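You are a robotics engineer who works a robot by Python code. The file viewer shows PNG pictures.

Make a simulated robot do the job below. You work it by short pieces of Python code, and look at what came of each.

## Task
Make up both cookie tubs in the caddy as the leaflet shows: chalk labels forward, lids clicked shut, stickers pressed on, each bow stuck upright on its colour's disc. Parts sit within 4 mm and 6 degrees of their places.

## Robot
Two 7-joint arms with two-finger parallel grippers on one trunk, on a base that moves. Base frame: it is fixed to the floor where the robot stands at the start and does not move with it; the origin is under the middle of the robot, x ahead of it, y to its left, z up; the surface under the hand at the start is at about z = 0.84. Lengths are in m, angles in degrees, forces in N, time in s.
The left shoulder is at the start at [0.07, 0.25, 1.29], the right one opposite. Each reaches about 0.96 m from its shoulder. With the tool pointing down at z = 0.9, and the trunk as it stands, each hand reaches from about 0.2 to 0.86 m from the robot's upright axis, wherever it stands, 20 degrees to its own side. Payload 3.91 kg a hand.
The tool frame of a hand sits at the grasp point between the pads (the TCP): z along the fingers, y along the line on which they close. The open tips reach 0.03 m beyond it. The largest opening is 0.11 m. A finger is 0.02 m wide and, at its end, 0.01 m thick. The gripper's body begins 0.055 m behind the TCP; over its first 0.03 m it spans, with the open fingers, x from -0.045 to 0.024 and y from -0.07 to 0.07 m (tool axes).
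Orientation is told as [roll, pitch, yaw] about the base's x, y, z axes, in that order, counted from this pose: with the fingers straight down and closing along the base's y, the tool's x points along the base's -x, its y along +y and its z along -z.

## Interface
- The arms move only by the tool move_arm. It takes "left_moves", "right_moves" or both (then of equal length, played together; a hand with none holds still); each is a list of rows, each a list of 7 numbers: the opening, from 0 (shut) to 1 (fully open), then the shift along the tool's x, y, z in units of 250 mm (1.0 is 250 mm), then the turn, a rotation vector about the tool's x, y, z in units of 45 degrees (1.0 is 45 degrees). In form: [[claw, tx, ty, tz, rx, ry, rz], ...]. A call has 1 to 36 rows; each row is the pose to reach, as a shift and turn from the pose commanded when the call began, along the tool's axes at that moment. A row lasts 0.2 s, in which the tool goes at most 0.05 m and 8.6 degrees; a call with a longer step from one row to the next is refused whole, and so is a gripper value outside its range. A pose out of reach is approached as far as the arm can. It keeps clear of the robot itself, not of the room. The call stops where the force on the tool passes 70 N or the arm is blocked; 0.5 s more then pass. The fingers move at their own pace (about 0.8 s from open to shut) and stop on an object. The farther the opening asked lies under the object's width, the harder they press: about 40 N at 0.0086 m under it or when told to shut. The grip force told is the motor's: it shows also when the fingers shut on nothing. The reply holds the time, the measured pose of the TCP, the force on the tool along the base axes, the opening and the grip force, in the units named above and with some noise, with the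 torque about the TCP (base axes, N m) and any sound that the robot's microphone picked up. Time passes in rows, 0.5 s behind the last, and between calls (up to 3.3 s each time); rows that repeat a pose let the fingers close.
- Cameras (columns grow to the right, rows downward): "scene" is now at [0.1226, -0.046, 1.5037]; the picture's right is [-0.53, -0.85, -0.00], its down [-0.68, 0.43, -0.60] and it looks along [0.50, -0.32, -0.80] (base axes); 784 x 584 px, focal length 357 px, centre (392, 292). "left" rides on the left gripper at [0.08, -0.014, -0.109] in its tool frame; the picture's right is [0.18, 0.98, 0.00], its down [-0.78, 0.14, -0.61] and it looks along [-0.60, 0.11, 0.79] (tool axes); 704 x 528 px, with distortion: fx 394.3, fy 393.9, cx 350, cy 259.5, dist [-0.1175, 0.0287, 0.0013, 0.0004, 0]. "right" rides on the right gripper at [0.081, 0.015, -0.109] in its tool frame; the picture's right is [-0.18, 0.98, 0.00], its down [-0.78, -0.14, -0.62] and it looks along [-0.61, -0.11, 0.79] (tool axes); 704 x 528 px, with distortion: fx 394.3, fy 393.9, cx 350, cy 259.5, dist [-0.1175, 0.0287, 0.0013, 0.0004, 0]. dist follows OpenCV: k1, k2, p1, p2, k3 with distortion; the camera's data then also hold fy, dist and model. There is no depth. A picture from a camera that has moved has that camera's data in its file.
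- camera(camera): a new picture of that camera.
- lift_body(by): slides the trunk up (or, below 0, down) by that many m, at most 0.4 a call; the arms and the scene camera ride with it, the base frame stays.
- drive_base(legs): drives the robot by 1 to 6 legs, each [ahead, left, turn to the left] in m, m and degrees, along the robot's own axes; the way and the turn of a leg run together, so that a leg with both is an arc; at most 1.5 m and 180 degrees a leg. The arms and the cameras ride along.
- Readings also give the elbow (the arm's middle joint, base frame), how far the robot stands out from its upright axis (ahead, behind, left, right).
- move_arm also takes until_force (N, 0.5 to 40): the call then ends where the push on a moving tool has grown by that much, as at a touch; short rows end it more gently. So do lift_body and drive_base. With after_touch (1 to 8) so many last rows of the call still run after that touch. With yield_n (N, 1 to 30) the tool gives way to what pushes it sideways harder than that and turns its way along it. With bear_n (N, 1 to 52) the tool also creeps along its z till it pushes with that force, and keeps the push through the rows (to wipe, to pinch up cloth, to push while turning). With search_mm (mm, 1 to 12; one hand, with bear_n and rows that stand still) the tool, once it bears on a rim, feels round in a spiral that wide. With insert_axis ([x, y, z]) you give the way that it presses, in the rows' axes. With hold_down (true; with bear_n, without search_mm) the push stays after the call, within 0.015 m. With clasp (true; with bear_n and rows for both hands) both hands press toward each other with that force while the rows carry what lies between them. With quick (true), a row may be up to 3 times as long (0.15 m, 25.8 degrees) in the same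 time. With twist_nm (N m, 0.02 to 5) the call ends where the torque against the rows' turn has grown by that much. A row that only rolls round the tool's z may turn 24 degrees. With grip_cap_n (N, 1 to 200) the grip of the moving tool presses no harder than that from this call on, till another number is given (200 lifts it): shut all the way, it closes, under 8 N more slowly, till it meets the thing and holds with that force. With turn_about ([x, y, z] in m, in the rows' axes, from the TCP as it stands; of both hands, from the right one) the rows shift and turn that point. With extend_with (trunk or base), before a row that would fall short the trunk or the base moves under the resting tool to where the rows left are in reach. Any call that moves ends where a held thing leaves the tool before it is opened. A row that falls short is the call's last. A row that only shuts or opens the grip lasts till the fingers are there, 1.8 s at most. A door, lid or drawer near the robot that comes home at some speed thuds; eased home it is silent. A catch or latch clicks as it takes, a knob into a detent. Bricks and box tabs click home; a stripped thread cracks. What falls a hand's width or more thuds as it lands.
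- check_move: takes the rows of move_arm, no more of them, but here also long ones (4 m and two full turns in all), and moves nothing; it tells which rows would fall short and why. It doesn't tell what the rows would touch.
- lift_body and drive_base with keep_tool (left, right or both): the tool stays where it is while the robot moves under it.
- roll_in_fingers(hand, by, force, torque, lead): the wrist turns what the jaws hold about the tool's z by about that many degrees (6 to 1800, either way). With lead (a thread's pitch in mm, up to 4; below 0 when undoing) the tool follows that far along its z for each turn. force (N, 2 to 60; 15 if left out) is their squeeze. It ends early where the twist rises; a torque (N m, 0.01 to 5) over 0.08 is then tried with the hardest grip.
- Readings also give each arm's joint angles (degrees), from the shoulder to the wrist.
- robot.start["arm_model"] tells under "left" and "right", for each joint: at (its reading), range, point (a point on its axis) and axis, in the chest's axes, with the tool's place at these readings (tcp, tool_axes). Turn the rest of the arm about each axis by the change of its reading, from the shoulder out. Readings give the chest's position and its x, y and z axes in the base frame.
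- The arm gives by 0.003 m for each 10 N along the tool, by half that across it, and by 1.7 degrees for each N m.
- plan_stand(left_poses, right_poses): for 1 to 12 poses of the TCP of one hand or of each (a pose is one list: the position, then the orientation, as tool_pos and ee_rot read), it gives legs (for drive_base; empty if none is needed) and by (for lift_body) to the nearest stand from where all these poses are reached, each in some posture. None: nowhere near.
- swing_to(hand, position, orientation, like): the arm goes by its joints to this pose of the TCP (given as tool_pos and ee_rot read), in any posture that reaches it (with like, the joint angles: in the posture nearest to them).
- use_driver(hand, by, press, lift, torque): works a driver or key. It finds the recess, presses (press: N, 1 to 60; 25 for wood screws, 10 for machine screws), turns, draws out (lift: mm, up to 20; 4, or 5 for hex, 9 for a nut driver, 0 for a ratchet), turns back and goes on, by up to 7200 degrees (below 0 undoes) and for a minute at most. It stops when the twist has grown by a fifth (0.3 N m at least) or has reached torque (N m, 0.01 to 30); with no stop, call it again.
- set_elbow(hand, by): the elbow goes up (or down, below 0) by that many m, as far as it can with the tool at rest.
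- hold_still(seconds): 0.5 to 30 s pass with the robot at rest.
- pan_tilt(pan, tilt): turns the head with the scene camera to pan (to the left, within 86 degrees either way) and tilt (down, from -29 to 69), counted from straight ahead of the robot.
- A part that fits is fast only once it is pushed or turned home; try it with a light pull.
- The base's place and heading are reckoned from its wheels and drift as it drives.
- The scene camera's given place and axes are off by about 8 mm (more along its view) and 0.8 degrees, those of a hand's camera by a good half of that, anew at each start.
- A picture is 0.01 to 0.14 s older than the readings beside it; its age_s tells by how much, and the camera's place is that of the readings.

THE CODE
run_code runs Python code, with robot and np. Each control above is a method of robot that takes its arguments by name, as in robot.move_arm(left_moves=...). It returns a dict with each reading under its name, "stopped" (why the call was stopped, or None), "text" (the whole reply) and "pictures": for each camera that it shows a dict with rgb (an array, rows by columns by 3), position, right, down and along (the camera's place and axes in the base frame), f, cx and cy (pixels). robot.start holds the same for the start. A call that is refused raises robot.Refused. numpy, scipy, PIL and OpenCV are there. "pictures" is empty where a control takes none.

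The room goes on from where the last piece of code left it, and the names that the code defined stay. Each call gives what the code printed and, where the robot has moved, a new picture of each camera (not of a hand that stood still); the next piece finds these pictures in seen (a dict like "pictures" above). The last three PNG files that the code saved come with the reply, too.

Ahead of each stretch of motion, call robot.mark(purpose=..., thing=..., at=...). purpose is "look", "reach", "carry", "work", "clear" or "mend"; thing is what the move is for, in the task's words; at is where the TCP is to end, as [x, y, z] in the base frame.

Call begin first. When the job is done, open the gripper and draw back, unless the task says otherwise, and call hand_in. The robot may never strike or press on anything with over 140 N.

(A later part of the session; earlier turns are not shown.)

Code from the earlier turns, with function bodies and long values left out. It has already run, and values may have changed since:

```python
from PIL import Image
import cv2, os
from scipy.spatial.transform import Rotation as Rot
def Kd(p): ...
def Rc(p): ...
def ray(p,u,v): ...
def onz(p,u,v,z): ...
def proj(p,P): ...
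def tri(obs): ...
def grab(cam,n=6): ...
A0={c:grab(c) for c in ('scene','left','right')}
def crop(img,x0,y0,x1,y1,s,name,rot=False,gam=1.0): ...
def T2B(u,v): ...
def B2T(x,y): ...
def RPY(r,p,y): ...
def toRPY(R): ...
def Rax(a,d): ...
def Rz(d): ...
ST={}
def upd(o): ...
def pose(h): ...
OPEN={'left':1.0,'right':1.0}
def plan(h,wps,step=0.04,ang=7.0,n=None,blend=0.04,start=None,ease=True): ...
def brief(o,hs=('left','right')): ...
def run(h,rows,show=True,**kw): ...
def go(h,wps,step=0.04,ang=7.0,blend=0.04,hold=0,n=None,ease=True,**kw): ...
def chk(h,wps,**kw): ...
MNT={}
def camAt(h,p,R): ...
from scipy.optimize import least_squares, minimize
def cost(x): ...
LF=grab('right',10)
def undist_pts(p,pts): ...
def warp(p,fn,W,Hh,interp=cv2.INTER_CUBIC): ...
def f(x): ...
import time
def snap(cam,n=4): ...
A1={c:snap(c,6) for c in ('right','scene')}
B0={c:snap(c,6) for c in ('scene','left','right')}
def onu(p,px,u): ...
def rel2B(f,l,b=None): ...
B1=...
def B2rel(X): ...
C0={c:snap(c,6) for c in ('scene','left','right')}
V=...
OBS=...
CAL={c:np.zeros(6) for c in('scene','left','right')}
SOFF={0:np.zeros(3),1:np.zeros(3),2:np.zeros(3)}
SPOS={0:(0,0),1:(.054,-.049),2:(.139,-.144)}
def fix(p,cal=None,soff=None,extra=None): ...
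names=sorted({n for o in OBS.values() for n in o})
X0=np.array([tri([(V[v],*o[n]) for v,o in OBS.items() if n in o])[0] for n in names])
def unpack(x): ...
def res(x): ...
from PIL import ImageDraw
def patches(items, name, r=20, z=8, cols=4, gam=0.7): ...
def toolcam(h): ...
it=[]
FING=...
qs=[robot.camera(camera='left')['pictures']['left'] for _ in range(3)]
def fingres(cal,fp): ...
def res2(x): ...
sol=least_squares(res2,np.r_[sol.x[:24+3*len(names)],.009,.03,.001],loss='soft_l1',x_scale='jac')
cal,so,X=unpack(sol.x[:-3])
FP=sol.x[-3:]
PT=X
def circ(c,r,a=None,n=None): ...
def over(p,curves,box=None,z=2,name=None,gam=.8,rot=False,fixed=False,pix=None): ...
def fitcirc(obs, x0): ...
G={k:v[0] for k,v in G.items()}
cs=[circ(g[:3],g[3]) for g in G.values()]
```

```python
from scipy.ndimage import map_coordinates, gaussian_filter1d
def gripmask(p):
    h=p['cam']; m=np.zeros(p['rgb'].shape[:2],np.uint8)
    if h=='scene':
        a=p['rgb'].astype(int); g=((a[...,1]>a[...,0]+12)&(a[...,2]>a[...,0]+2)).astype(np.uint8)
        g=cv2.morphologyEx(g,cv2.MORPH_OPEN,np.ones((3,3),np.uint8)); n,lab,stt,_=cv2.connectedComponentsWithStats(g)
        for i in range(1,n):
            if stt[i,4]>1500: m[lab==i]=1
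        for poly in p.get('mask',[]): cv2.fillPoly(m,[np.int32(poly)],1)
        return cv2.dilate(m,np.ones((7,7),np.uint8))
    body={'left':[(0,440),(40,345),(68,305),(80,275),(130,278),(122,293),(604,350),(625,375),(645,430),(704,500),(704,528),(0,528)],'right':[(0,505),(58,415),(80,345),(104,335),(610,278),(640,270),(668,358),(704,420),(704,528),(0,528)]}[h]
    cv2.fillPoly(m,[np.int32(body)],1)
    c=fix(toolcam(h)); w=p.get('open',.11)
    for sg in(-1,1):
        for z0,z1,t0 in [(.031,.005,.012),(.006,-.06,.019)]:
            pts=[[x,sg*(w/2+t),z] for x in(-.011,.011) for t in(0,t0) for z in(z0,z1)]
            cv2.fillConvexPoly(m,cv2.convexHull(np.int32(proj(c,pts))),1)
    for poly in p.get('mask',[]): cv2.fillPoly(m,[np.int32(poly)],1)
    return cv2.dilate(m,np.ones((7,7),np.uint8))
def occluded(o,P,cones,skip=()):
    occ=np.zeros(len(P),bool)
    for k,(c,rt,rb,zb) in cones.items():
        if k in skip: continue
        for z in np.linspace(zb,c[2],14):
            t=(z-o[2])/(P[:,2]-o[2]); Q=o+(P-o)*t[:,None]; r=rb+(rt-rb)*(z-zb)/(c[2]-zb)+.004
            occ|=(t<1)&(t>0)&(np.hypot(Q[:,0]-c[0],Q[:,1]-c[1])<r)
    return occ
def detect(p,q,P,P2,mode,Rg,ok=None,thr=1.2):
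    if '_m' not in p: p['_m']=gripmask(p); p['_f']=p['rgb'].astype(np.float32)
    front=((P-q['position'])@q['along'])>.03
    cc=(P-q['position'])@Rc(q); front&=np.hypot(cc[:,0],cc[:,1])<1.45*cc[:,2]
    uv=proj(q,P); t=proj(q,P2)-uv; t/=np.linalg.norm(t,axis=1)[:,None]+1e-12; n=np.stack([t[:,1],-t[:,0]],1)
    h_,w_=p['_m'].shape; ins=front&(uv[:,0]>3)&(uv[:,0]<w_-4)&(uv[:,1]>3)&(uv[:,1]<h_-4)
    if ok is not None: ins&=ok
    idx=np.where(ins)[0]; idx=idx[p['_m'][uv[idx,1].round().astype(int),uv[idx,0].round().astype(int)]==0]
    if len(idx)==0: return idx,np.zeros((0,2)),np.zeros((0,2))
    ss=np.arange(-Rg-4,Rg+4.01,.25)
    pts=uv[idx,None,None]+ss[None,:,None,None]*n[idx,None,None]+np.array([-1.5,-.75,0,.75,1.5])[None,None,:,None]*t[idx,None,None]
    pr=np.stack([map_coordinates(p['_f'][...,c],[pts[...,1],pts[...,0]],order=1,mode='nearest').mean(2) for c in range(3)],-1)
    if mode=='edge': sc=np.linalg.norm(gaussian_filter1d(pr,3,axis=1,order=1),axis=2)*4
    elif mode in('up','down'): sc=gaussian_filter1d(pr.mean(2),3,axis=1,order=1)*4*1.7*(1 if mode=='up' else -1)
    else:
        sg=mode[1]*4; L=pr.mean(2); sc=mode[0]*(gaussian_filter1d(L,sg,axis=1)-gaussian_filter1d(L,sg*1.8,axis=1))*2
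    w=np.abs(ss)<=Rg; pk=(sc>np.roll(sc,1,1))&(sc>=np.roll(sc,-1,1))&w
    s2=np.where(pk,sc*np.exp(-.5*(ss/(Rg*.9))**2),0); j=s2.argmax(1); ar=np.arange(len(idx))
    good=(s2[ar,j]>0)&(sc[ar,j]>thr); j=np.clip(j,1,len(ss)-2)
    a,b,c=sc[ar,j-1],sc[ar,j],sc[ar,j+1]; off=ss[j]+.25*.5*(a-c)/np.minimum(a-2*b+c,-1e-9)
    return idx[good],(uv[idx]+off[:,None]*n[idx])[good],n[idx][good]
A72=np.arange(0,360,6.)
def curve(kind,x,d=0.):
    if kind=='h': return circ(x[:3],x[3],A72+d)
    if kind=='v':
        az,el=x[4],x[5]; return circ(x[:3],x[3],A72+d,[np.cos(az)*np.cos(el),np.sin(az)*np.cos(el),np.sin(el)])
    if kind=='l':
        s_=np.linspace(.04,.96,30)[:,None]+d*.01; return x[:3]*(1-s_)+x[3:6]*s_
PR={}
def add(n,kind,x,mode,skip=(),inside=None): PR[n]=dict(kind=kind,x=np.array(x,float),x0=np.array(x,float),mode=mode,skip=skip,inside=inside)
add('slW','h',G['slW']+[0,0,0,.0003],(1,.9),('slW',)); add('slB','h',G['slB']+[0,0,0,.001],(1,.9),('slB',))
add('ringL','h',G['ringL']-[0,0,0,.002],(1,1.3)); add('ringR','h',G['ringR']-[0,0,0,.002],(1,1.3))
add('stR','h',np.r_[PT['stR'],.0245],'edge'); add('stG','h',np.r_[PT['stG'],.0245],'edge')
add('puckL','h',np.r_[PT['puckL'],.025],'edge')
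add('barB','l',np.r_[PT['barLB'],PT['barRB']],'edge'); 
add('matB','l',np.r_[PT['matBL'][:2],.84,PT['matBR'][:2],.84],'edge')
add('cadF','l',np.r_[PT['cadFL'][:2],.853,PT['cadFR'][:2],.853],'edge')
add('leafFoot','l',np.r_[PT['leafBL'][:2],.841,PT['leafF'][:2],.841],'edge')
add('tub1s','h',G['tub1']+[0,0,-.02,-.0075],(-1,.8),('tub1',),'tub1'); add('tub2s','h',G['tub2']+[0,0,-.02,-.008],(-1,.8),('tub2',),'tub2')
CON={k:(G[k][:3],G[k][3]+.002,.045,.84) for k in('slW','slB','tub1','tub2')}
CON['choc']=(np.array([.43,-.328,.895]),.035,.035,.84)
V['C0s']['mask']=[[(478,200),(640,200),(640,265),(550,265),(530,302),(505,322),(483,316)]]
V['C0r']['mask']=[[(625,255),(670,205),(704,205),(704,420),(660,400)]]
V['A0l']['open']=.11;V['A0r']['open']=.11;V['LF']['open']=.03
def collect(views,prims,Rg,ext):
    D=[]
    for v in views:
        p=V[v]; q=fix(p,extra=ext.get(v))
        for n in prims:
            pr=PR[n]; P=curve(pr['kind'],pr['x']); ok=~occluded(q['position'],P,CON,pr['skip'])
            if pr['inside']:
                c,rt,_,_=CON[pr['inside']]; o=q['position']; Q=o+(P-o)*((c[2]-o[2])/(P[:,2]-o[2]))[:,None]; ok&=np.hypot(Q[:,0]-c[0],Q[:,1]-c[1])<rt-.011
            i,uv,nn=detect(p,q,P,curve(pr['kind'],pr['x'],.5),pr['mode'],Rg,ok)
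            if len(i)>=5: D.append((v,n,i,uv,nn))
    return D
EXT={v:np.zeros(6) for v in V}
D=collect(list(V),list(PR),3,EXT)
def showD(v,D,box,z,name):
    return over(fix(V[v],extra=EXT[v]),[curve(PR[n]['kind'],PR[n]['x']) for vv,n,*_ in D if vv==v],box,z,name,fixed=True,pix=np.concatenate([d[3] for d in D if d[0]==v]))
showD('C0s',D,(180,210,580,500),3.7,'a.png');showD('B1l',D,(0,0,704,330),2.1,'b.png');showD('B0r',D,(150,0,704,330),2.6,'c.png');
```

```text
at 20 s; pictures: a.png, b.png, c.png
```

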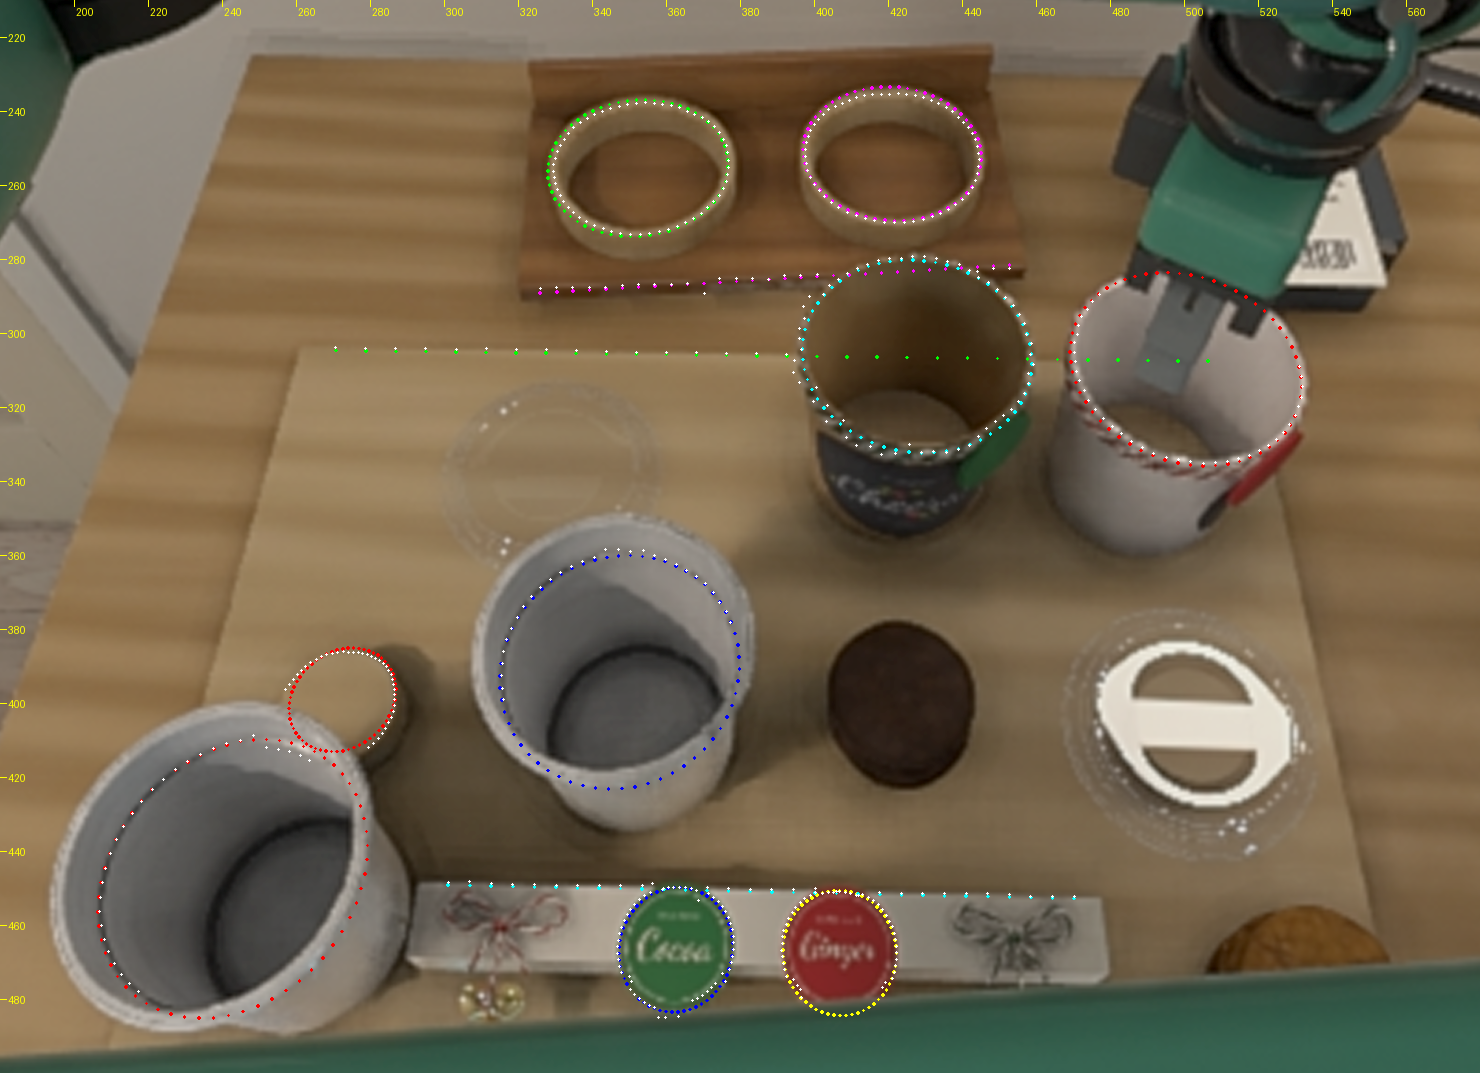

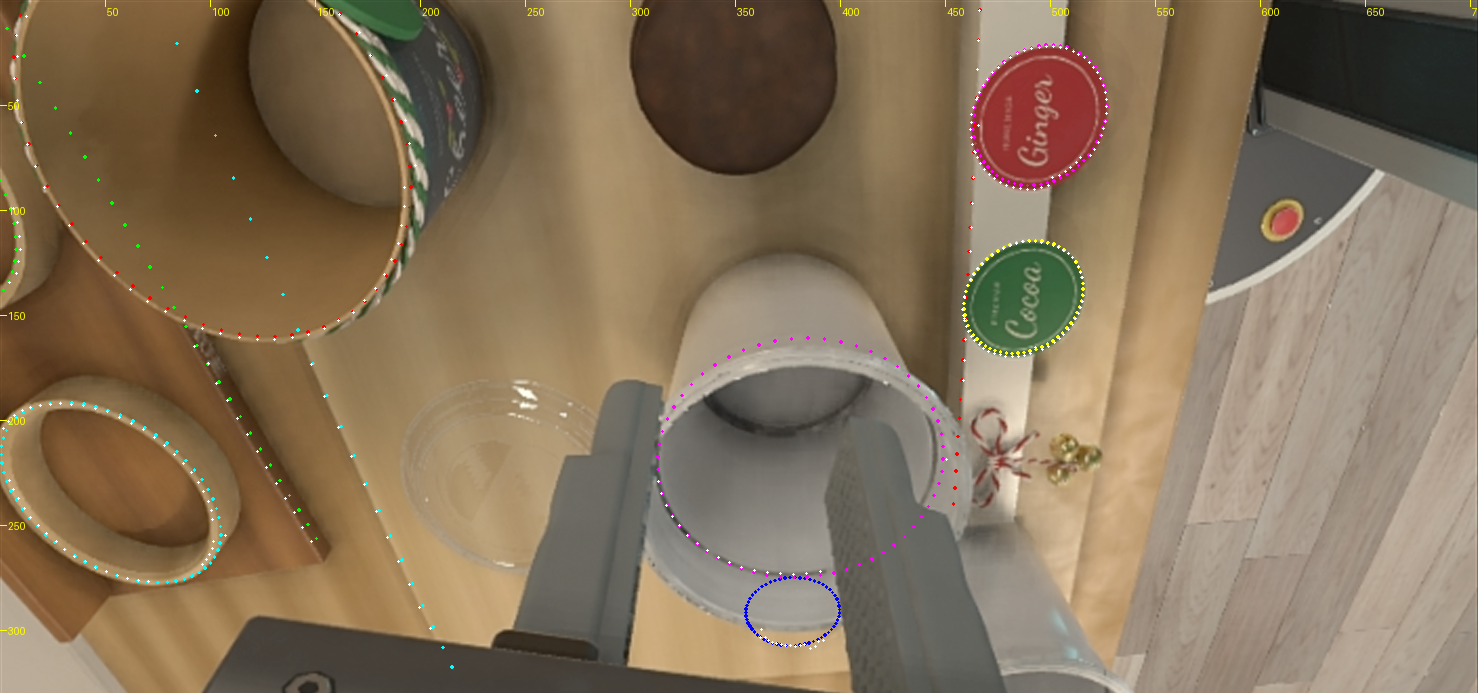

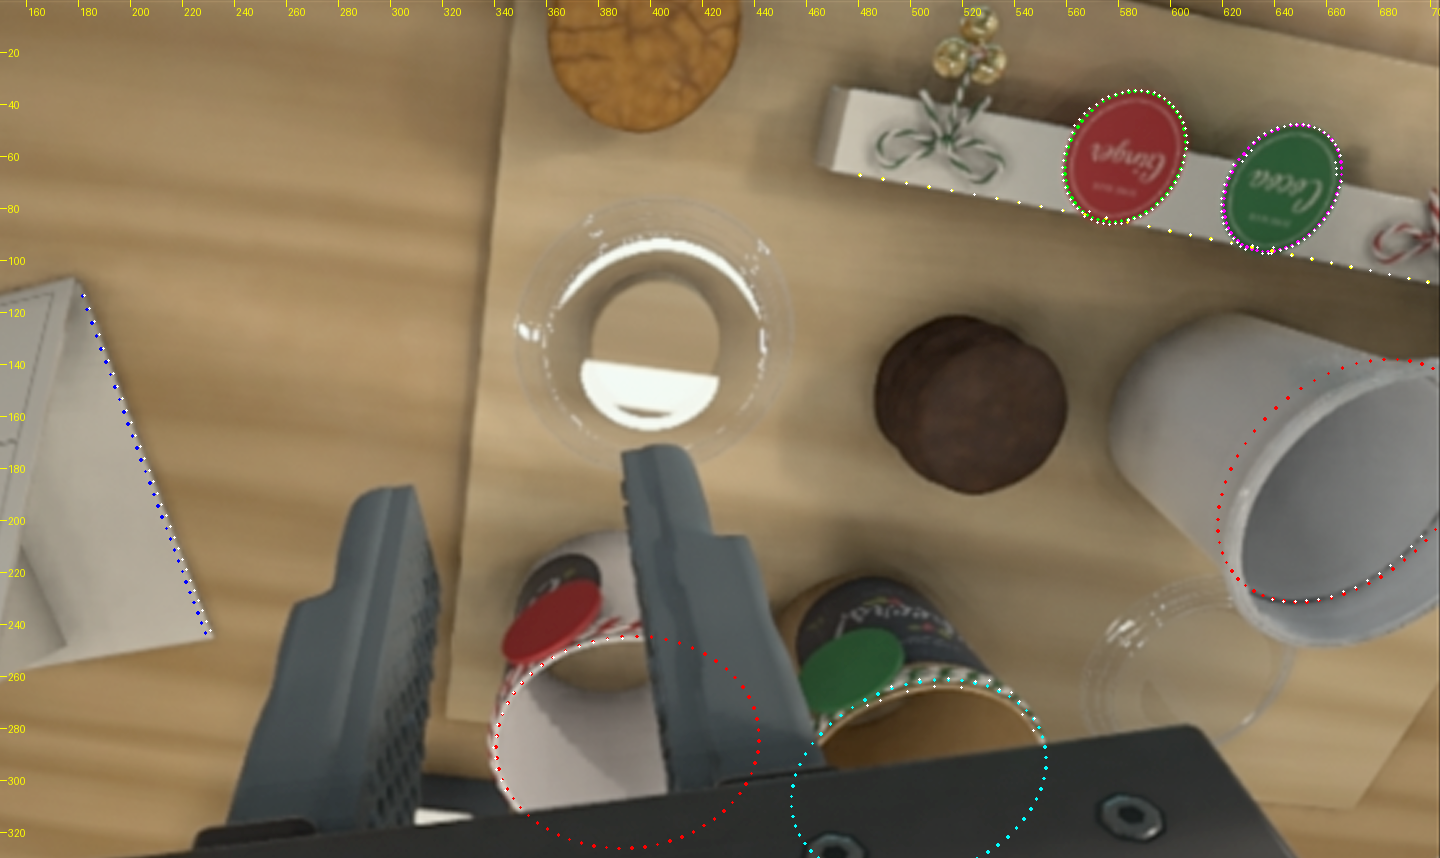

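```python
from scipy.sparse import lil_matrix
PR['slW']['mode']='down';PR['slB']['mode']='down'
PR['slW']['x'][3]=.0545;PR['slB']['x'][3]=.0547
def hv(v): return np.degrees(v)
def joint(D,fitcal=True,usepts=True,wpt=.5):
    vs=sorted({d[0] for d in D}); ns=sorted({d[1] for d in D}); sl={}; x=[]
    def put(k,a): sl[k]=slice(len(x),len(x)+len(a)); x.extend(a)
    for c in CAL: put(c,CAL[c])
    stands=[k for k in SOFF if k!=2]
    for k in stands: put(('so',k),SOFF[k])
    put('fp',FP)
    for v in vs: put(('e',v),EXT[v])
    for n in ns: put(('p',n),PR[n]['x'])
    pn=[n for n in names if usepts and n not in('tFL','matFL','tBL')]
    for n in pn: put(('x',n),PT[n])
    x=np.array(x)
    def f(x):
        cal={c:x[sl[c]] for c in CAL}; so={k:x[sl[('so',k)]] for k in stands}; so[2]=np.zeros(3)
        Q={v:fix(V[v],cal,so,x[sl[('e',v)]]) for v in vs}; C={n:curve(PR[n]['kind'],x[sl[('p',n)]]) for n in ns}; r=[]
        for v,n,i,uv,nn in D:
            e=((proj(Q[v],C[n][i])-uv)*nn).sum(1)/.4
            e=np.sign(e)*np.sqrt(2*np.log1p(e*e/2)); r.append(e*min(1,np.sqrt(12/len(i))))
        for v in vs:
            if v in OBS and pn:
                o={n:OBS[v][n] for n in OBS[v] if n in pn}
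                e=(proj(Q[v],[x[sl[('x',n)]] for n in o])-np.array(list(o.values()))).ravel()/.8
                r.append(np.sign(e)*np.sqrt(2*np.log1p(e*e/2)))
            r.append(x[sl[('e',v)]]/np.r_[[.0007]*3,[.0015]*3])
        r.append(cal['scene']/np.r_[[.006,.006,.008],[.01]*3])
        for c in('left','right'): r.append(cal[c]/np.r_[[.003]*3,[.006]*3])
        for k in stands: r.append(so[k]/[.01,.01,.015])
        r.append(fingres(cal,x[sl['fp']])*1.5)
        for n in ns:
            xx=x[sl[('p',n)]]; r.append((xx-PR[n]['x0'])/PR[n].get('sig',.02))
            if PR[n]['kind']=='l': r.append([(xx[2]-xx[5])/.0003])
        for a,b in TIES:
            if a in ns and b in ns: r.append((x[sl[('p',a)]]-x[sl[('p',b)]])[2:4]/.0003)
        return np.concatenate(r)
    s_=least_squares(f,x,x_scale=.002,max_nfev=25); x=s_.x
    for c in CAL: CAL[c]=x[sl[c]]
    for k in stands: SOFF[k]=x[sl[('so',k)]]
    FP[:]=x[sl['fp']]
    for v in vs: EXT[v]=x[sl[('e',v)]]
    for n in ns: PR[n]['x']=x[sl[('p',n)]]
    for n in pn: PT[n]=x[sl[('x',n)]]
    sd=np.sqrt(np.diag(np.linalg.pinv(s_.jac.T@s_.jac)))
    return s_.cost,{k:sd[sl[k]] for k in sl}
TIES=[('slW','slB'),('ringL','ringR'),('stR','stG'),('tub1s','tub2s')]
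t=time.time()
for Rg in (2.5,1.5):
    D=collect(list(V),list(PR),Rg,EXT); c,sd=joint(D); print(c,time.time()-t)
for c in CAL: print(c,CAL[c][:3]*1000,hv(CAL[c][3:]),'sd',sd[c][:3]*1000,hv(sd[c][3:]))
print(SOFF,FP)
for v in V: print(v,EXT[v][:3]*1000,hv(EXT[v][3:]))
for n in PR: print(n,PR[n]['x'],sd[('p',n)]*1000)
```

```text
669.2434945538166 130.34313297271729
381.5549303914673 192.02591824531555
scene [-1.0507  3.86    3.4823] [-0.4133  0.6935  0.0841] sd [1.0607 1.0867 1.0145] [0.0897 0.0897 0.0785]
left [-3.4963 -0.4122 -4.3995] [-0.1827  0.1865 -0.2295] sd [0.3003 0.6943 0.7354] [0.0769 0.0817 0.068 ]
right [-0.9929  3.2612 -0.3223] [-0.1828  0.1059 -0.2172] sd [0.2405 0.7337 0.7452] [0.0887 0.0693 0.0621]
{0: array([-0.0012,  0.003 , -0.0067]), 1: array([ 0.    ,  0.002 , -0.0049]), 2: array([0., 0., 0.])} [0.0087 0.0302 0.0016]
A0s [ 0.1732 -0.0798  0.3761] [ 0.0403 -0.0182  0.0567]
A0l [ 0.3575 -0.1439 -0.1113] [-0.0129 -0.0011  0.0336]
A0r [ 0.1501 -0.1296 -0.5183] [ 0.1175 -0.0562 -0.0854]
LF [ 0.0186 -0.0498  0.1606] [-0.1294  0.0622  0.0267]
A1r [-0.1598  0.17    0.5255] [-0.0192 -0.0532  0.0029]
B0s [-0.2566  0.2648 -0.31  ] [-0.0198  0.0213 -0.0303]
B0l [-0.4208 -0.0888  0.3436] [-0.0002 -0.0222  0.0108]
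B0r [0.4544 0.2815 0.2041] [ 0.0026  0.0395 -0.033 ]
B1l [ 0.1314 -0.0181 -0.5319] [-0.0391 -0.0507  0.0026]
C0s [ 0.0692 -0.1327 -0.0395] [-0.0298  0.0125 -0.0245]
C0l [-0.3823  0.0382  0.9518] [0.038  0.0525 0.0106]
C0r [-0.4642 -0.0196 -1.0351] [0.0137 0.012  0.0304]
slW [ 0.5007 -0.5136  0.9625  0.0531] [0.8036 0.5842 0.931  0.0993]
slB [ 0.5574 -0.3965  0.9622  0.0548] [0.8206 0.6507 0.9356 0.1029]
ringL [ 0.7934 -0.3312  0.8781  0.0544] [1.1219 0.8815 1.1812 0.1524]
ringR [ 0.741  -0.4782  0.8782  0.0545] [1.0383 0.7784 1.1635 0.1381]
stR [ 0.3422 -0.2613  0.8759  0.0249] [0.8602 0.7301 1.0057 0.0623]
stG [ 0.3707 -0.1973  0.8759  0.0249] [0.8921 0.7877 1.0121 0.0651]
puckL [ 0.5338 -0.0842  0.8677  0.0272] [1.0127 0.9362 1.1239 0.107 ]
barB [ 0.4379 -0.1029  0.8759  0.3143 -0.3812  0.8757] [ 8.1184 18.1777  1.0355  7.9818 17.7928  1.0286]
matB [ 0.7654 -0.0986  0.8488  0.5365 -0.6144  0.8489] [ 8.1835 18.2847  1.4054  8.1533 18.2853  1.4144]
cadF [ 0.7498 -0.2307  0.8545  0.645  -0.5246  0.8545] [ 6.7432 18.7976  1.395   6.7202 18.7569  1.3969]
leafFoot [ 0.2659 -0.6983  0.8393  0.4585 -0.7221  0.8393] [19.8035  2.5514  1.0969 19.799   2.5573  1.0975]
tub1s [ 0.4723 -0.2133  0.946   0.0501] [0.8703 0.7617 0.9647 0.14  ]
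tub2s [ 0.4514 -0.0473  0.946   0.0502] [1.0092 0.9436 0.9967 0.1938]
at 20 s; pictures: none, as the robot has not moved
```

```python
def FX(v): return fix(V[v],extra=EXT.get(v))
def fit1(n,views,Rgs=(3,2,1.5),sig=None,show=None):
    pr=PR[n]; x0=pr['x'].copy(); sig=np.array(sig if sig is not None else [.02]*len(x0))
    Q={v:FX(v) for v in views}
    for Rg in Rgs:
        D=collect(views,[n],Rg,EXT)
        def f(x):
            C=curve(pr['kind'],x); r=[(x-x0)/sig]
            for v,_,i,uv,nn in D:
                e=((proj(Q[v],C[i])-uv)*nn).sum(1)/.4; r.append(np.sign(e)*np.sqrt(2*np.log1p(e*e/2))*min(1,np.sqrt(12/len(i))))
            return np.concatenate(r)
        s_=least_squares(f,pr['x'],x_scale=np.minimum(sig,.02)/10); pr['x']=s_.x
    sd=np.sqrt(np.diag(np.linalg.pinv(s_.jac.T@s_.jac)))
    print(n,pr['x'],'sd',sd*1000,'n',[(d[0],len(d[2])) for d in D],'cost',round(s_.cost,1))
    if show: montage([(d[0],[curve(pr['kind'],pr['x'])],d[3]) for d in D],show)
    return pr['x']
def montage(items,name,size=370,cols=4,pad=8):
    ims=[]
    for it in items:
        v,cs=it[:2]; q=FX(v); uv=proj(q,np.concatenate([np.atleast_2d(c) for c in cs])); c=(uv.min(0)+uv.max(0))/2; r=int((uv.max(0)-uv.min(0)).max()/2+pad)
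        im=over(q,cs,(c[0]-r,c[1]-r,c[0]+r,c[1]+r),size/(2*r),fixed=True,pix=it[2] if len(it)>2 else None,gam=.7); ImageDraw.Draw(im).text((20,size-16),v,fill='cyan'); ims.append(im)
    cols=min(cols,len(ims)); out=Image.new('RGB',(cols*(size+3),((len(ims)+cols-1)//cols)*(size+3)))
    for i,im in enumerate(ims): out.paste(im,((i%cols)*(size+3),(i//cols)*(size+3)))
    out.save(name)
for k in('slW','slB'): CON[k]=(PR[k]['x'][:3],.056,.047,.848)
for d,s_ in (('rD','slW'),('gD','slB')):
    e=PT[d]-PR[s_]['x'][:3]; add(d,'v',np.r_[PT[d],.022,np.arctan2(e[1],e[0]),0],'edge',(s_,))
    x=fit1(d,['A0s','A0r','LF','B0s','B0r','C0s','C0r']if d=='rD' else ['A0s','A1r','B0s','B0r','C0s','C0r','C0l'],sig=[.01,.01,.01,.01,.2,.2],show=d+'.png')
    e=x[:3]-PR[s_]['x'][:3]; print('  heading',hv(np.arctan2(e[1],e[0])),'radius',np.hypot(*e[:2]),'dz',e[2],'normal',hv(x[4:]))
add('slWb','h',np.r_[PR['slW']['x'][:2],.848,.0465],'edge',('slW',),'slW'); fit1('slWb',['C0l','A0r','C0s','C0r'],show='a.png')
add('slBb','h',np.r_[PR['slB']['x'][:2],.848,.0465],'edge',('slB',),'slB'); fit1('slBb',['B0l','B1l','C0s','C0l']);
```

```text
rD [ 0.4459 -0.5298  0.9382  0.0246 -2.8808  0.0608] sd [0.1481 0.1331 0.2832 0.137  6.1798 6.4143] n [('A0s', 56), ('A0r', 56), ('LF', 58), ('B0s', 57), ('B0r', 58), ('C0s', 58), ('C0r', 57)] cost 40.5
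  heading -163.55699250536415 radius 0.05713249098517084 dz -0.02428002583086364 normal [-165.0591    3.4828]
gD [ 0.5048 -0.4141  0.9385  0.0243 -2.8309  0.0615] sd [0.1663 0.1259 0.2963 0.1191 6.5697 6.5738] n [('A0s', 59), ('A1r', 46), ('B0s', 60), ('B0r', 30), ('C0s', 60), ('C0r', 59), ('C0l', 59)] cost 36.3
  heading -161.4677727535954 radius 0.05546637030575024 dz -0.023721685990360397 normal [-162.1984    3.5211]
slWb [ 0.499  -0.5149  0.8488  0.0482] sd [0.4905 0.1802 0.8468 0.2578] n [('C0l', 28), ('A0r', 15), ('C0r', 11)] cost 7.4
slBb [ 0.559  -0.3966  0.8463  0.0466] sd [0.2019 0.1285 0.8847 0.4742] n [('B0l', 19), ('B1l', 20), ('C0s', 15), ('C0l', 11)] cost 2.8
at 20 s; pictures: rD.png, gD.png, a.png
```

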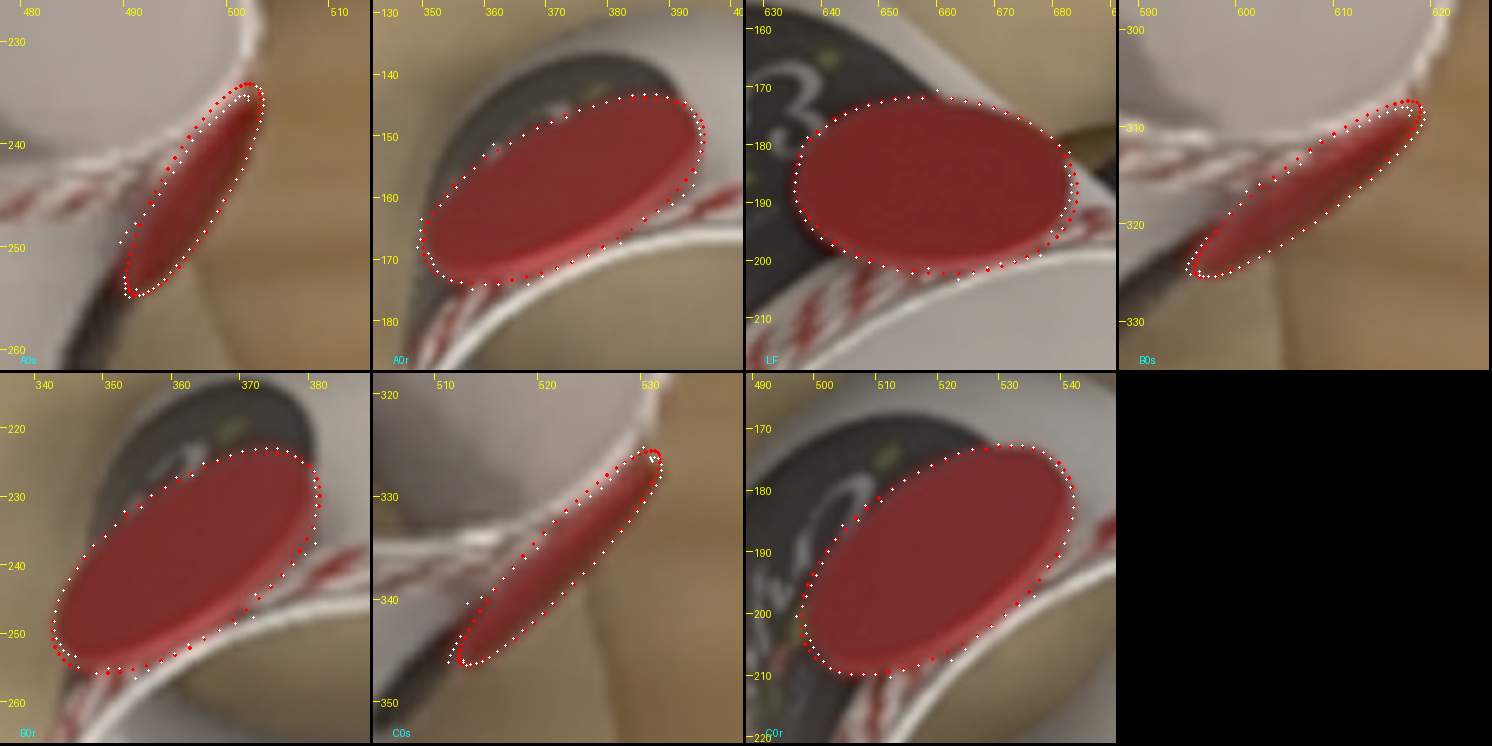

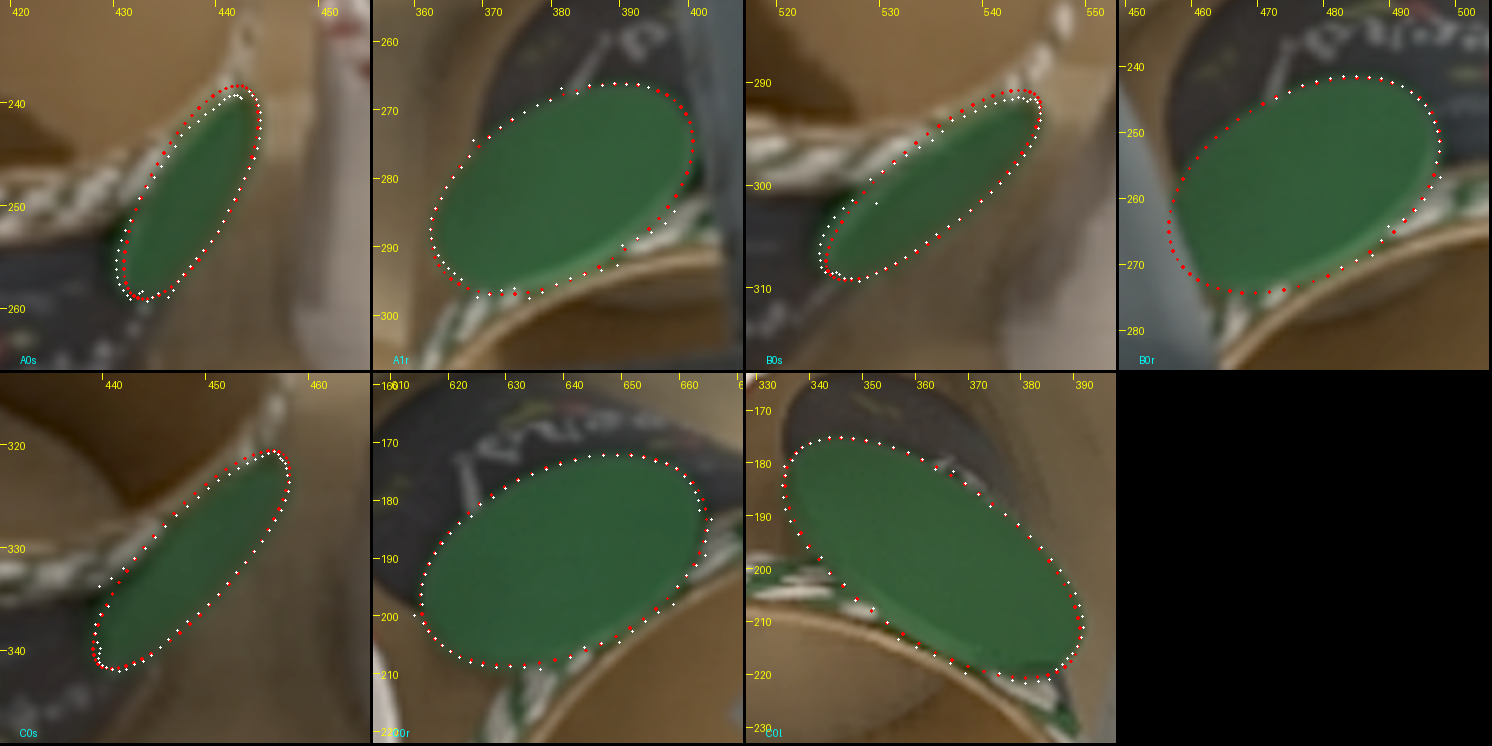

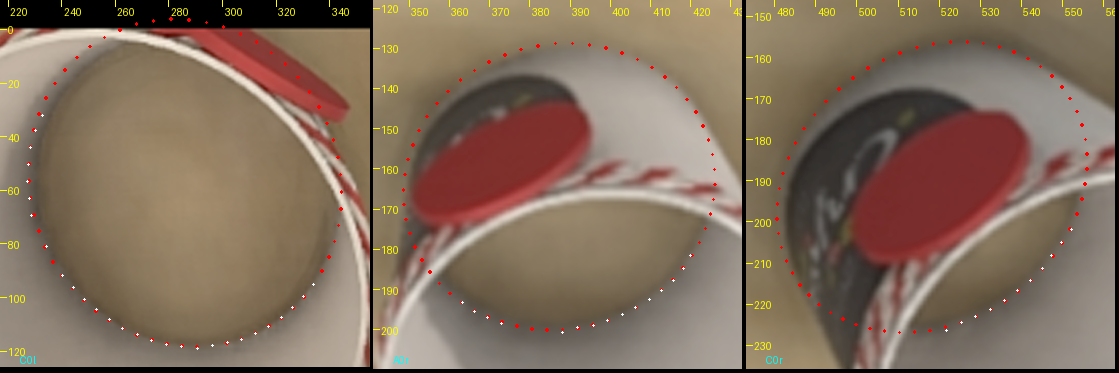

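```python
def unwrap(q,c,ztop,a0,a1,rt=.0548,rb=.0485,hh=.114,k=4,ref=None):
    W=int((a1-a0)*k); Hh=int(hh*1000*2.2)
    def fn(u,v):
        a=np.radians(a0+u/k); t=v/Hh; r=rt+(rb-rt)*t
        return np.stack([c[0]+r*np.cos(a),c[1]+r*np.sin(a),ztop-t*hh],1)
    im=Image.fromarray((255*(warp(q,fn,W,Hh)/255.)**.6).astype(np.uint8)); d=ImageDraw.Draw(im)
    for a in range(int(np.ceil(a0/10))*10,int(a1),10): d.line([(a-a0)*k,Hh-14,(a-a0)*k,Hh],fill='yellow'); d.text(((a-a0)*k+2,Hh-24),str(a),fill='yellow')
    if ref is not None: d.line([(ref-a0)*k,0,(ref-a0)*k,Hh],fill='cyan')
    return im
def stack(ims,name,cols=2):
    w=max(i.width for i in ims)+4;h=max(i.height for i in ims)+4; out=Image.new('RGB',(w*cols,h*((len(ims)+cols-1)//cols)))
    for i,im in enumerate(ims): out.paste(im,((i%cols)*w,(i//cols)*h))
    out.save(name)
cW=PR['slW']['x'][:3];cB=PR['slB']['x'][:3]
stack([unwrap(FX(v),cW,.9624,150,330,ref=196.2+42) for v in('LF','C0r')]+[unwrap(FX(v),cB,.9624,66,246,ref=198.2-42) for v in('A0s','B0s','B0r','A0l')],'a.png')
```

```text
at 20 s; pictures: a.png
```

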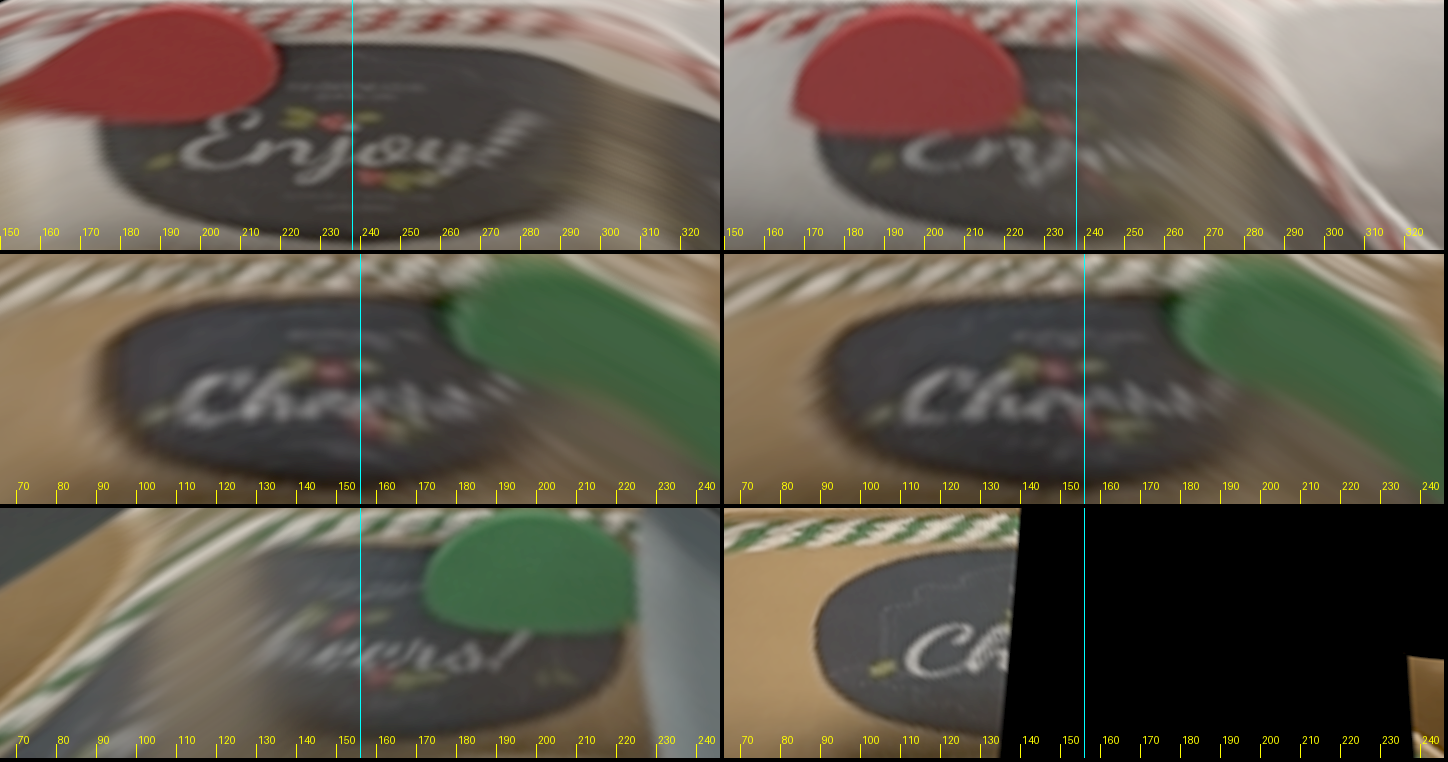

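```python
def dirv(a): return np.array([np.cos(np.radians(a)),np.sin(np.radians(a)),0.])
cW=np.array([0.5003,-0.514,0.9624]); th=128
R=RPY(0,0,th-90)@Rax([1,0,0],3); tp=cW+0.0538*dirv(th)+[0,0,-0.006]
print(tp)
robot.mark(purpose='reach',thing='white sleeve',at=tp.tolist())
o=go('left',[(tp-R[:,2]*0.06,R,0.03),(tp,R,0.03)],step=0.03)
V['W1l']=snap('left',3); EXT['W1l']=np.zeros(6)
over(V['W1l'],[circ(cW,.054),circ(PR['slB']['x'][:3],.054)],(0,0,704,400),2,'a.png');
```

```text
[ 0.4672 -0.4716  0.9564]
t 21.6 stopped: None
left [0.4655, -0.4706, 0.9561] [-3.1, 0.0, 37.8] F [0.4, -0.4, 0.1] T [0.01, -0.01, -0.01] open 0.0298 grip 0.0 q [78.2, -8.2, -100.5, 90.2, -104.9, 80.3, -21.8] elb [0.6213, -0.1324, 1.2072]
  > left joints allow a turn about the tool's z of: [150.0, -210.0]
  > stops so far: 1
at 22 s; pictures: scene, left, a.png
```

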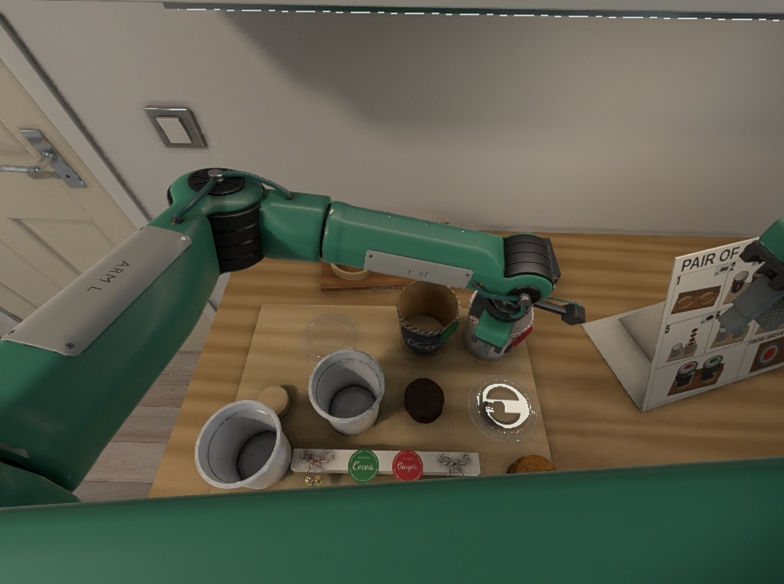

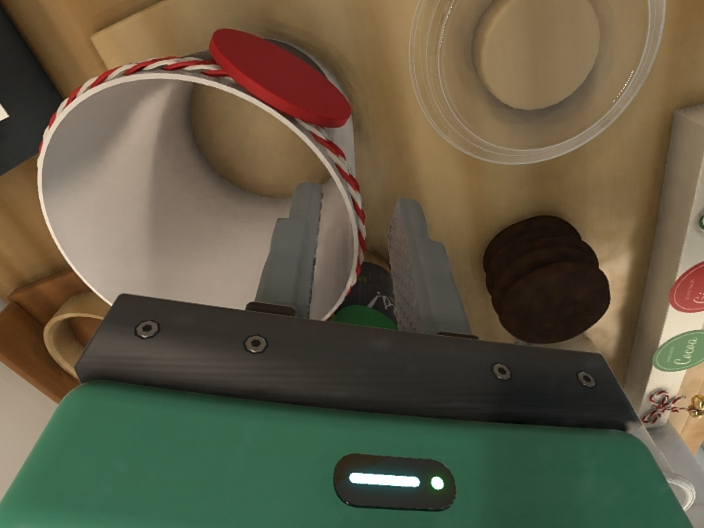

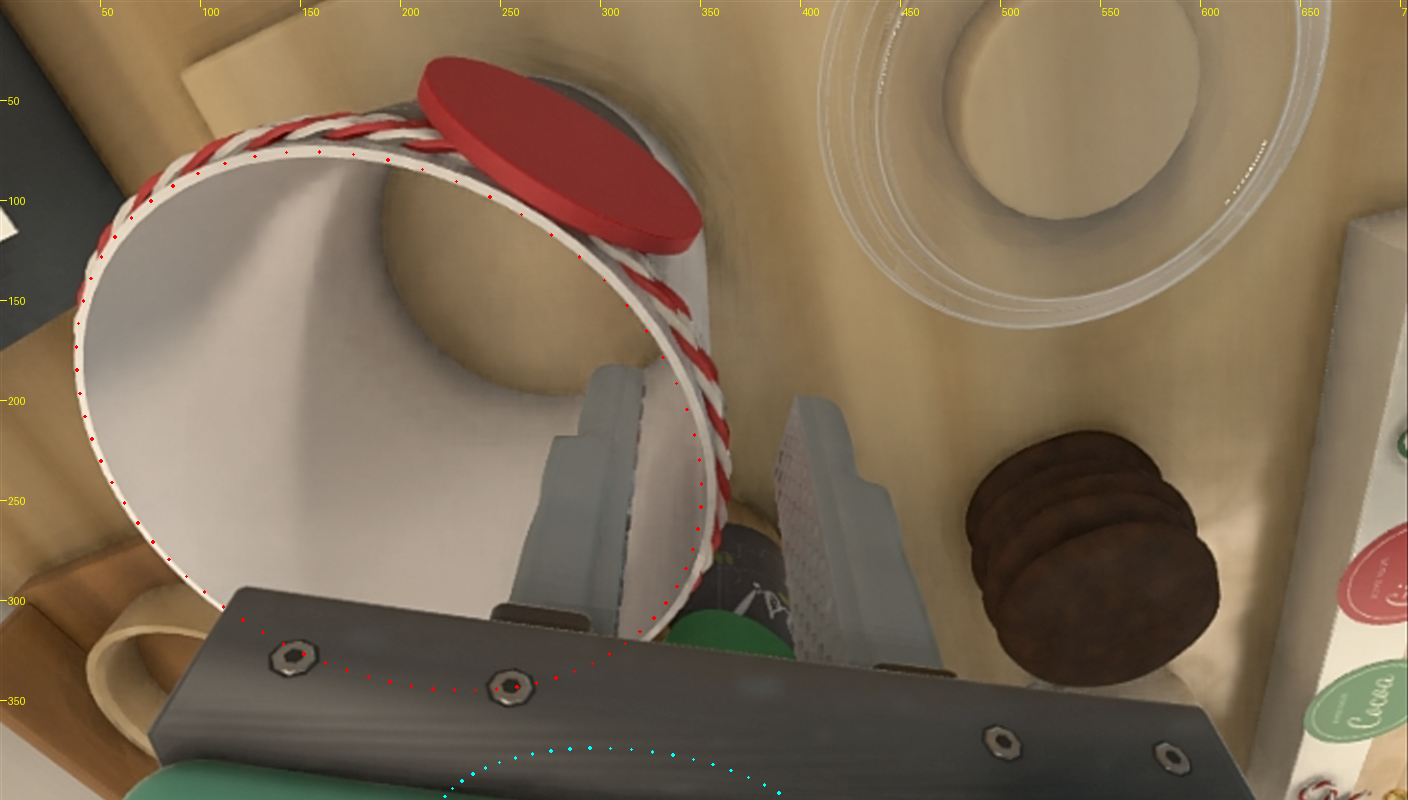

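```python
def grip(h,w,n=3,**kw):
    return run(h,[[min(1,w/0.11),0,0,0,0,0,0]]*n,**kw)
o=grip('left',0,1,grip_cap_n=15)
V['W2l']=snap('left',3); EXT['W2l']=np.zeros(6)
def newv(n,cam,k=3):
    V[n]=snap(cam,k); EXT[n]=np.zeros(6); return V[n]
CON0=dict(CON)
add('t','h',np.r_[cW+[-.0005,.001,0],.0547],(1,1.6),('slW',)); fit1('t',['W1l'],(6,3,2),sig=[.01,.01,.003,.003])
add('t2','h',PR['t']['x'],(1,1.6),('slW',)); fit1('t2',['W2l'],(6,3,2),sig=[.01,.01,.003,.0001],show='a.png')
```

```text
t 23.5 stopped: None
left [0.4667, -0.4727, 0.9562] [-2.9, 0.0, 38.0] F [0.0, -0.5, 1.3] T [-0.07, -0.11, 0.06] open 0.0045 grip 24.7 q [78.2, -8.2, -100.3, 90.1, -104.7, 80.3, -21.9] elb [0.6213, -0.1324, 1.2072]
  > left joints allow a turn about the tool's z of: [150.0, -210.0]
  > stops so far: 1
t [ 0.5001 -0.5129  0.9625  0.0548] sd [2.3217 0.4693 2.5854 1.3475] n [('W1l', 38)] cost 2.3
t2 [ 0.5014 -0.5158  0.961   0.0548] sd [0.2207 0.1097 0.2984 0.0998] n [('W2l', 28)] cost 2.1
at 23 s; pictures: scene, left, a.png
```

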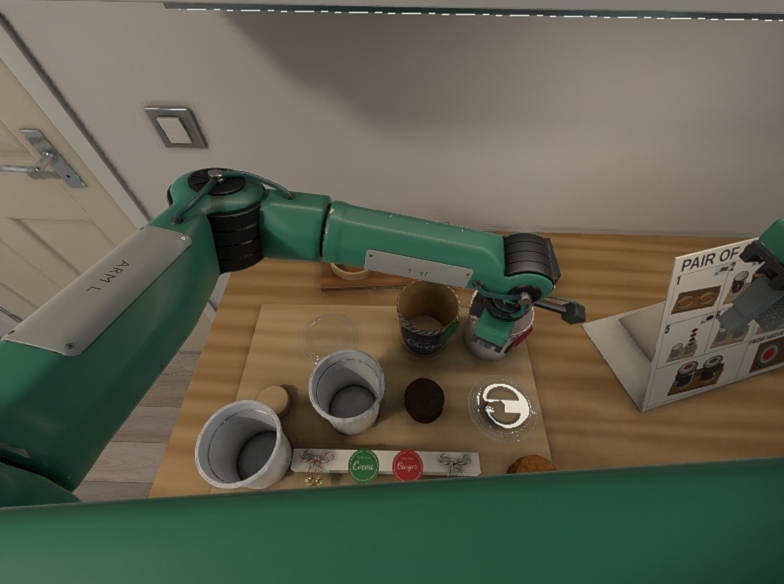

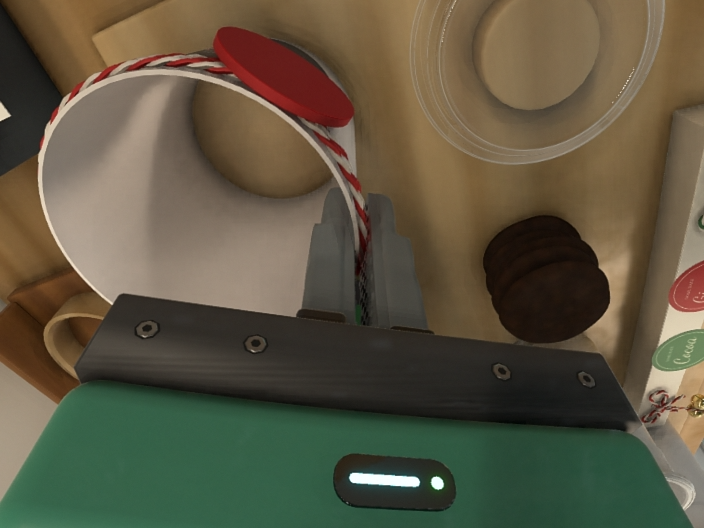

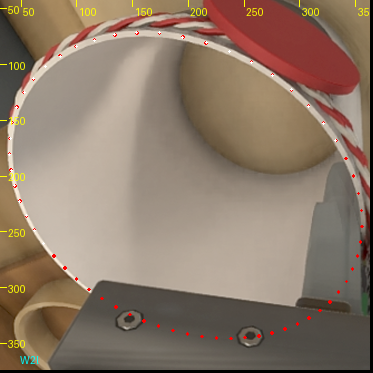

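```python
CMD={};NK={}
def mpose(h): return np.array(ST[h+'_tool_pos'],float), RPY(*ST[h+'_ee_rot'])
def reset(h): CMD[h]=mpose(h); NK[h]=1
def pose(h): return CMD[h][0].copy(),CMD[h][1].copy()
def fuse(h):
    NK[h]+=1; k=max(1/NK[h],.25); p,R=CMD[h]; pm,Rm=mpose(h)
    CMD[h]=(p+k*(pm-p),R@Rot.from_rotvec(k*Rot.from_matrix(R.T@Rm).as_rotvec()).as_matrix())
def after(o,rowsets,loaded=False):
    for h in('left','right'):
        if h in rowsets:
            r=np.array(rowsets[h][-1]); p,R=CMD[h]; OPEN[h]=r[0]
            CMD[h]=(p+R@r[1:4]*.25,R@Rot.from_rotvec(r[4:]*45,degrees=True).as_matrix())
            e=mpose(h)[0]-CMD[h][0]; ea=hv(Rot.from_matrix(CMD[h][1].T@mpose(h)[1]).magnitude())
            if o['stopped'] or np.linalg.norm(e)>.005 or ea>1.5: print('  (pose reset; off by',e.round(4),round(ea,1),')'); reset(h); continue
        if np.linalg.norm(ST[h+'_force'])<3.5 and np.linalg.norm(mpose(h)[0]-CMD[h][0])<.005: fuse(h)
def run(h,rows,show=True,**kw):
    o=robot.move_arm(**{h+'_moves':rows},**kw); upd(o); after(o,{h:rows})
    if show: brief(o,(h,)); print('  est',CMD[h][0],toRPY(CMD[h][1]).round(1))
    return o
def go2(wl,wr,step=.04,ang=7.,blend=.04,**kw):
    n=max(len(plan('left',wl,step,ang,blend=blend)),len(plan('right',wr,step,ang,blend=blend)))
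    rs={'left':plan('left',wl,step,ang,n=n,blend=blend),'right':plan('right',wr,step,ang,n=n,blend=blend)}
    o=robot.move_arm(left_moves=rs['left'],right_moves=rs['right'],**kw); upd(o); after(o,rs); brief(o); return o
def newv(n,cam,k=3,est=True):
    p=snap(cam,k)
    if cam!='scene' and est and np.linalg.norm(ST[cam+'_force'])<3.5:
        tp,R=CMD[cam]; p['tp'],p['tR']=tp.copy(),R.copy(); p['position']=tp+R@MNT[cam][0]; p['right'],p['down'],p['along']=(R@MNT[cam][1]).T
    V[n]=p; EXT[n]=np.zeros(6); return p
reset('left');reset('right')
CMD['left']=(np.array([0.4663,-0.4717,0.9562]),RPY(-3,0,37.9));NK['left']=3
def carrier(h,c):
    """TCP pose that puts the held thing's point c at c2, turned by a degrees about z"""
    p,R=pose(h); d=p-np.array(c)
    return lambda c2,a=0,g=None:(np.array(c2,float)+Rz(a)@d,Rz(a)@R,g)
c0=pose('left')[0]+[.0347,-.0431,.0055]
cw=carrier('left',c0); z0=c0[2]; RL=np.r_[PR['ringL']['x'][:2],0]; RR=np.r_[PR['ringR']['x'][:2],0]
wps=[cw([.505,-.52,z0+.09],0),cw([.55,-.50,z0+.135],-15),cw([.72,-.385,z0+.135],-65),cw(RL+[0,0,z0+.08],-78.6),cw(RL+[0,0,z0+.045],-78.6)]
o=chk('left',wps)
if 'every row' in o['text']:
    robot.mark(purpose='carry',thing='white sleeve',at=cw(RL+[0,0,z0+.0065],-78.6)[0].tolist())
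    o=go('left',wps); newv('W3l','left'); newv('W3s','scene')
    cH=RL+[0,0,z0+.045]
    over(V['W3l'],[circ(cH,.0548),circ(cH-[0,0,.114],.048),circ(PR['ringL']['x'][:3],.0544),circ(PR['ringR']['x'][:3],.0544)],(0,0,704,400),2,'a.png')
```

```text
17 rows: every row is in reach
t 27.3 stopped: None
left [0.8287, -0.289, 1.0005] [-3.1, 0.0, -40.6] F [0.3, 0.5, 0.2] T [-0.01, 0.03, -0.03] open 0.0045 grip 15.8 q [82.0, 20.8, -91.4, 70.0, -93.0, 81.9, -151.7] elb [0.6793, 0.058, 1.2375]
  > left joints allow a turn about the tool's z of: [20.0, -320.0]
  > stops so far: 1
  est [ 0.8287 -0.2887  1.001 ] [ -3.   -0.  -40.7]
at 27 s; pictures: scene, left, a.png
```

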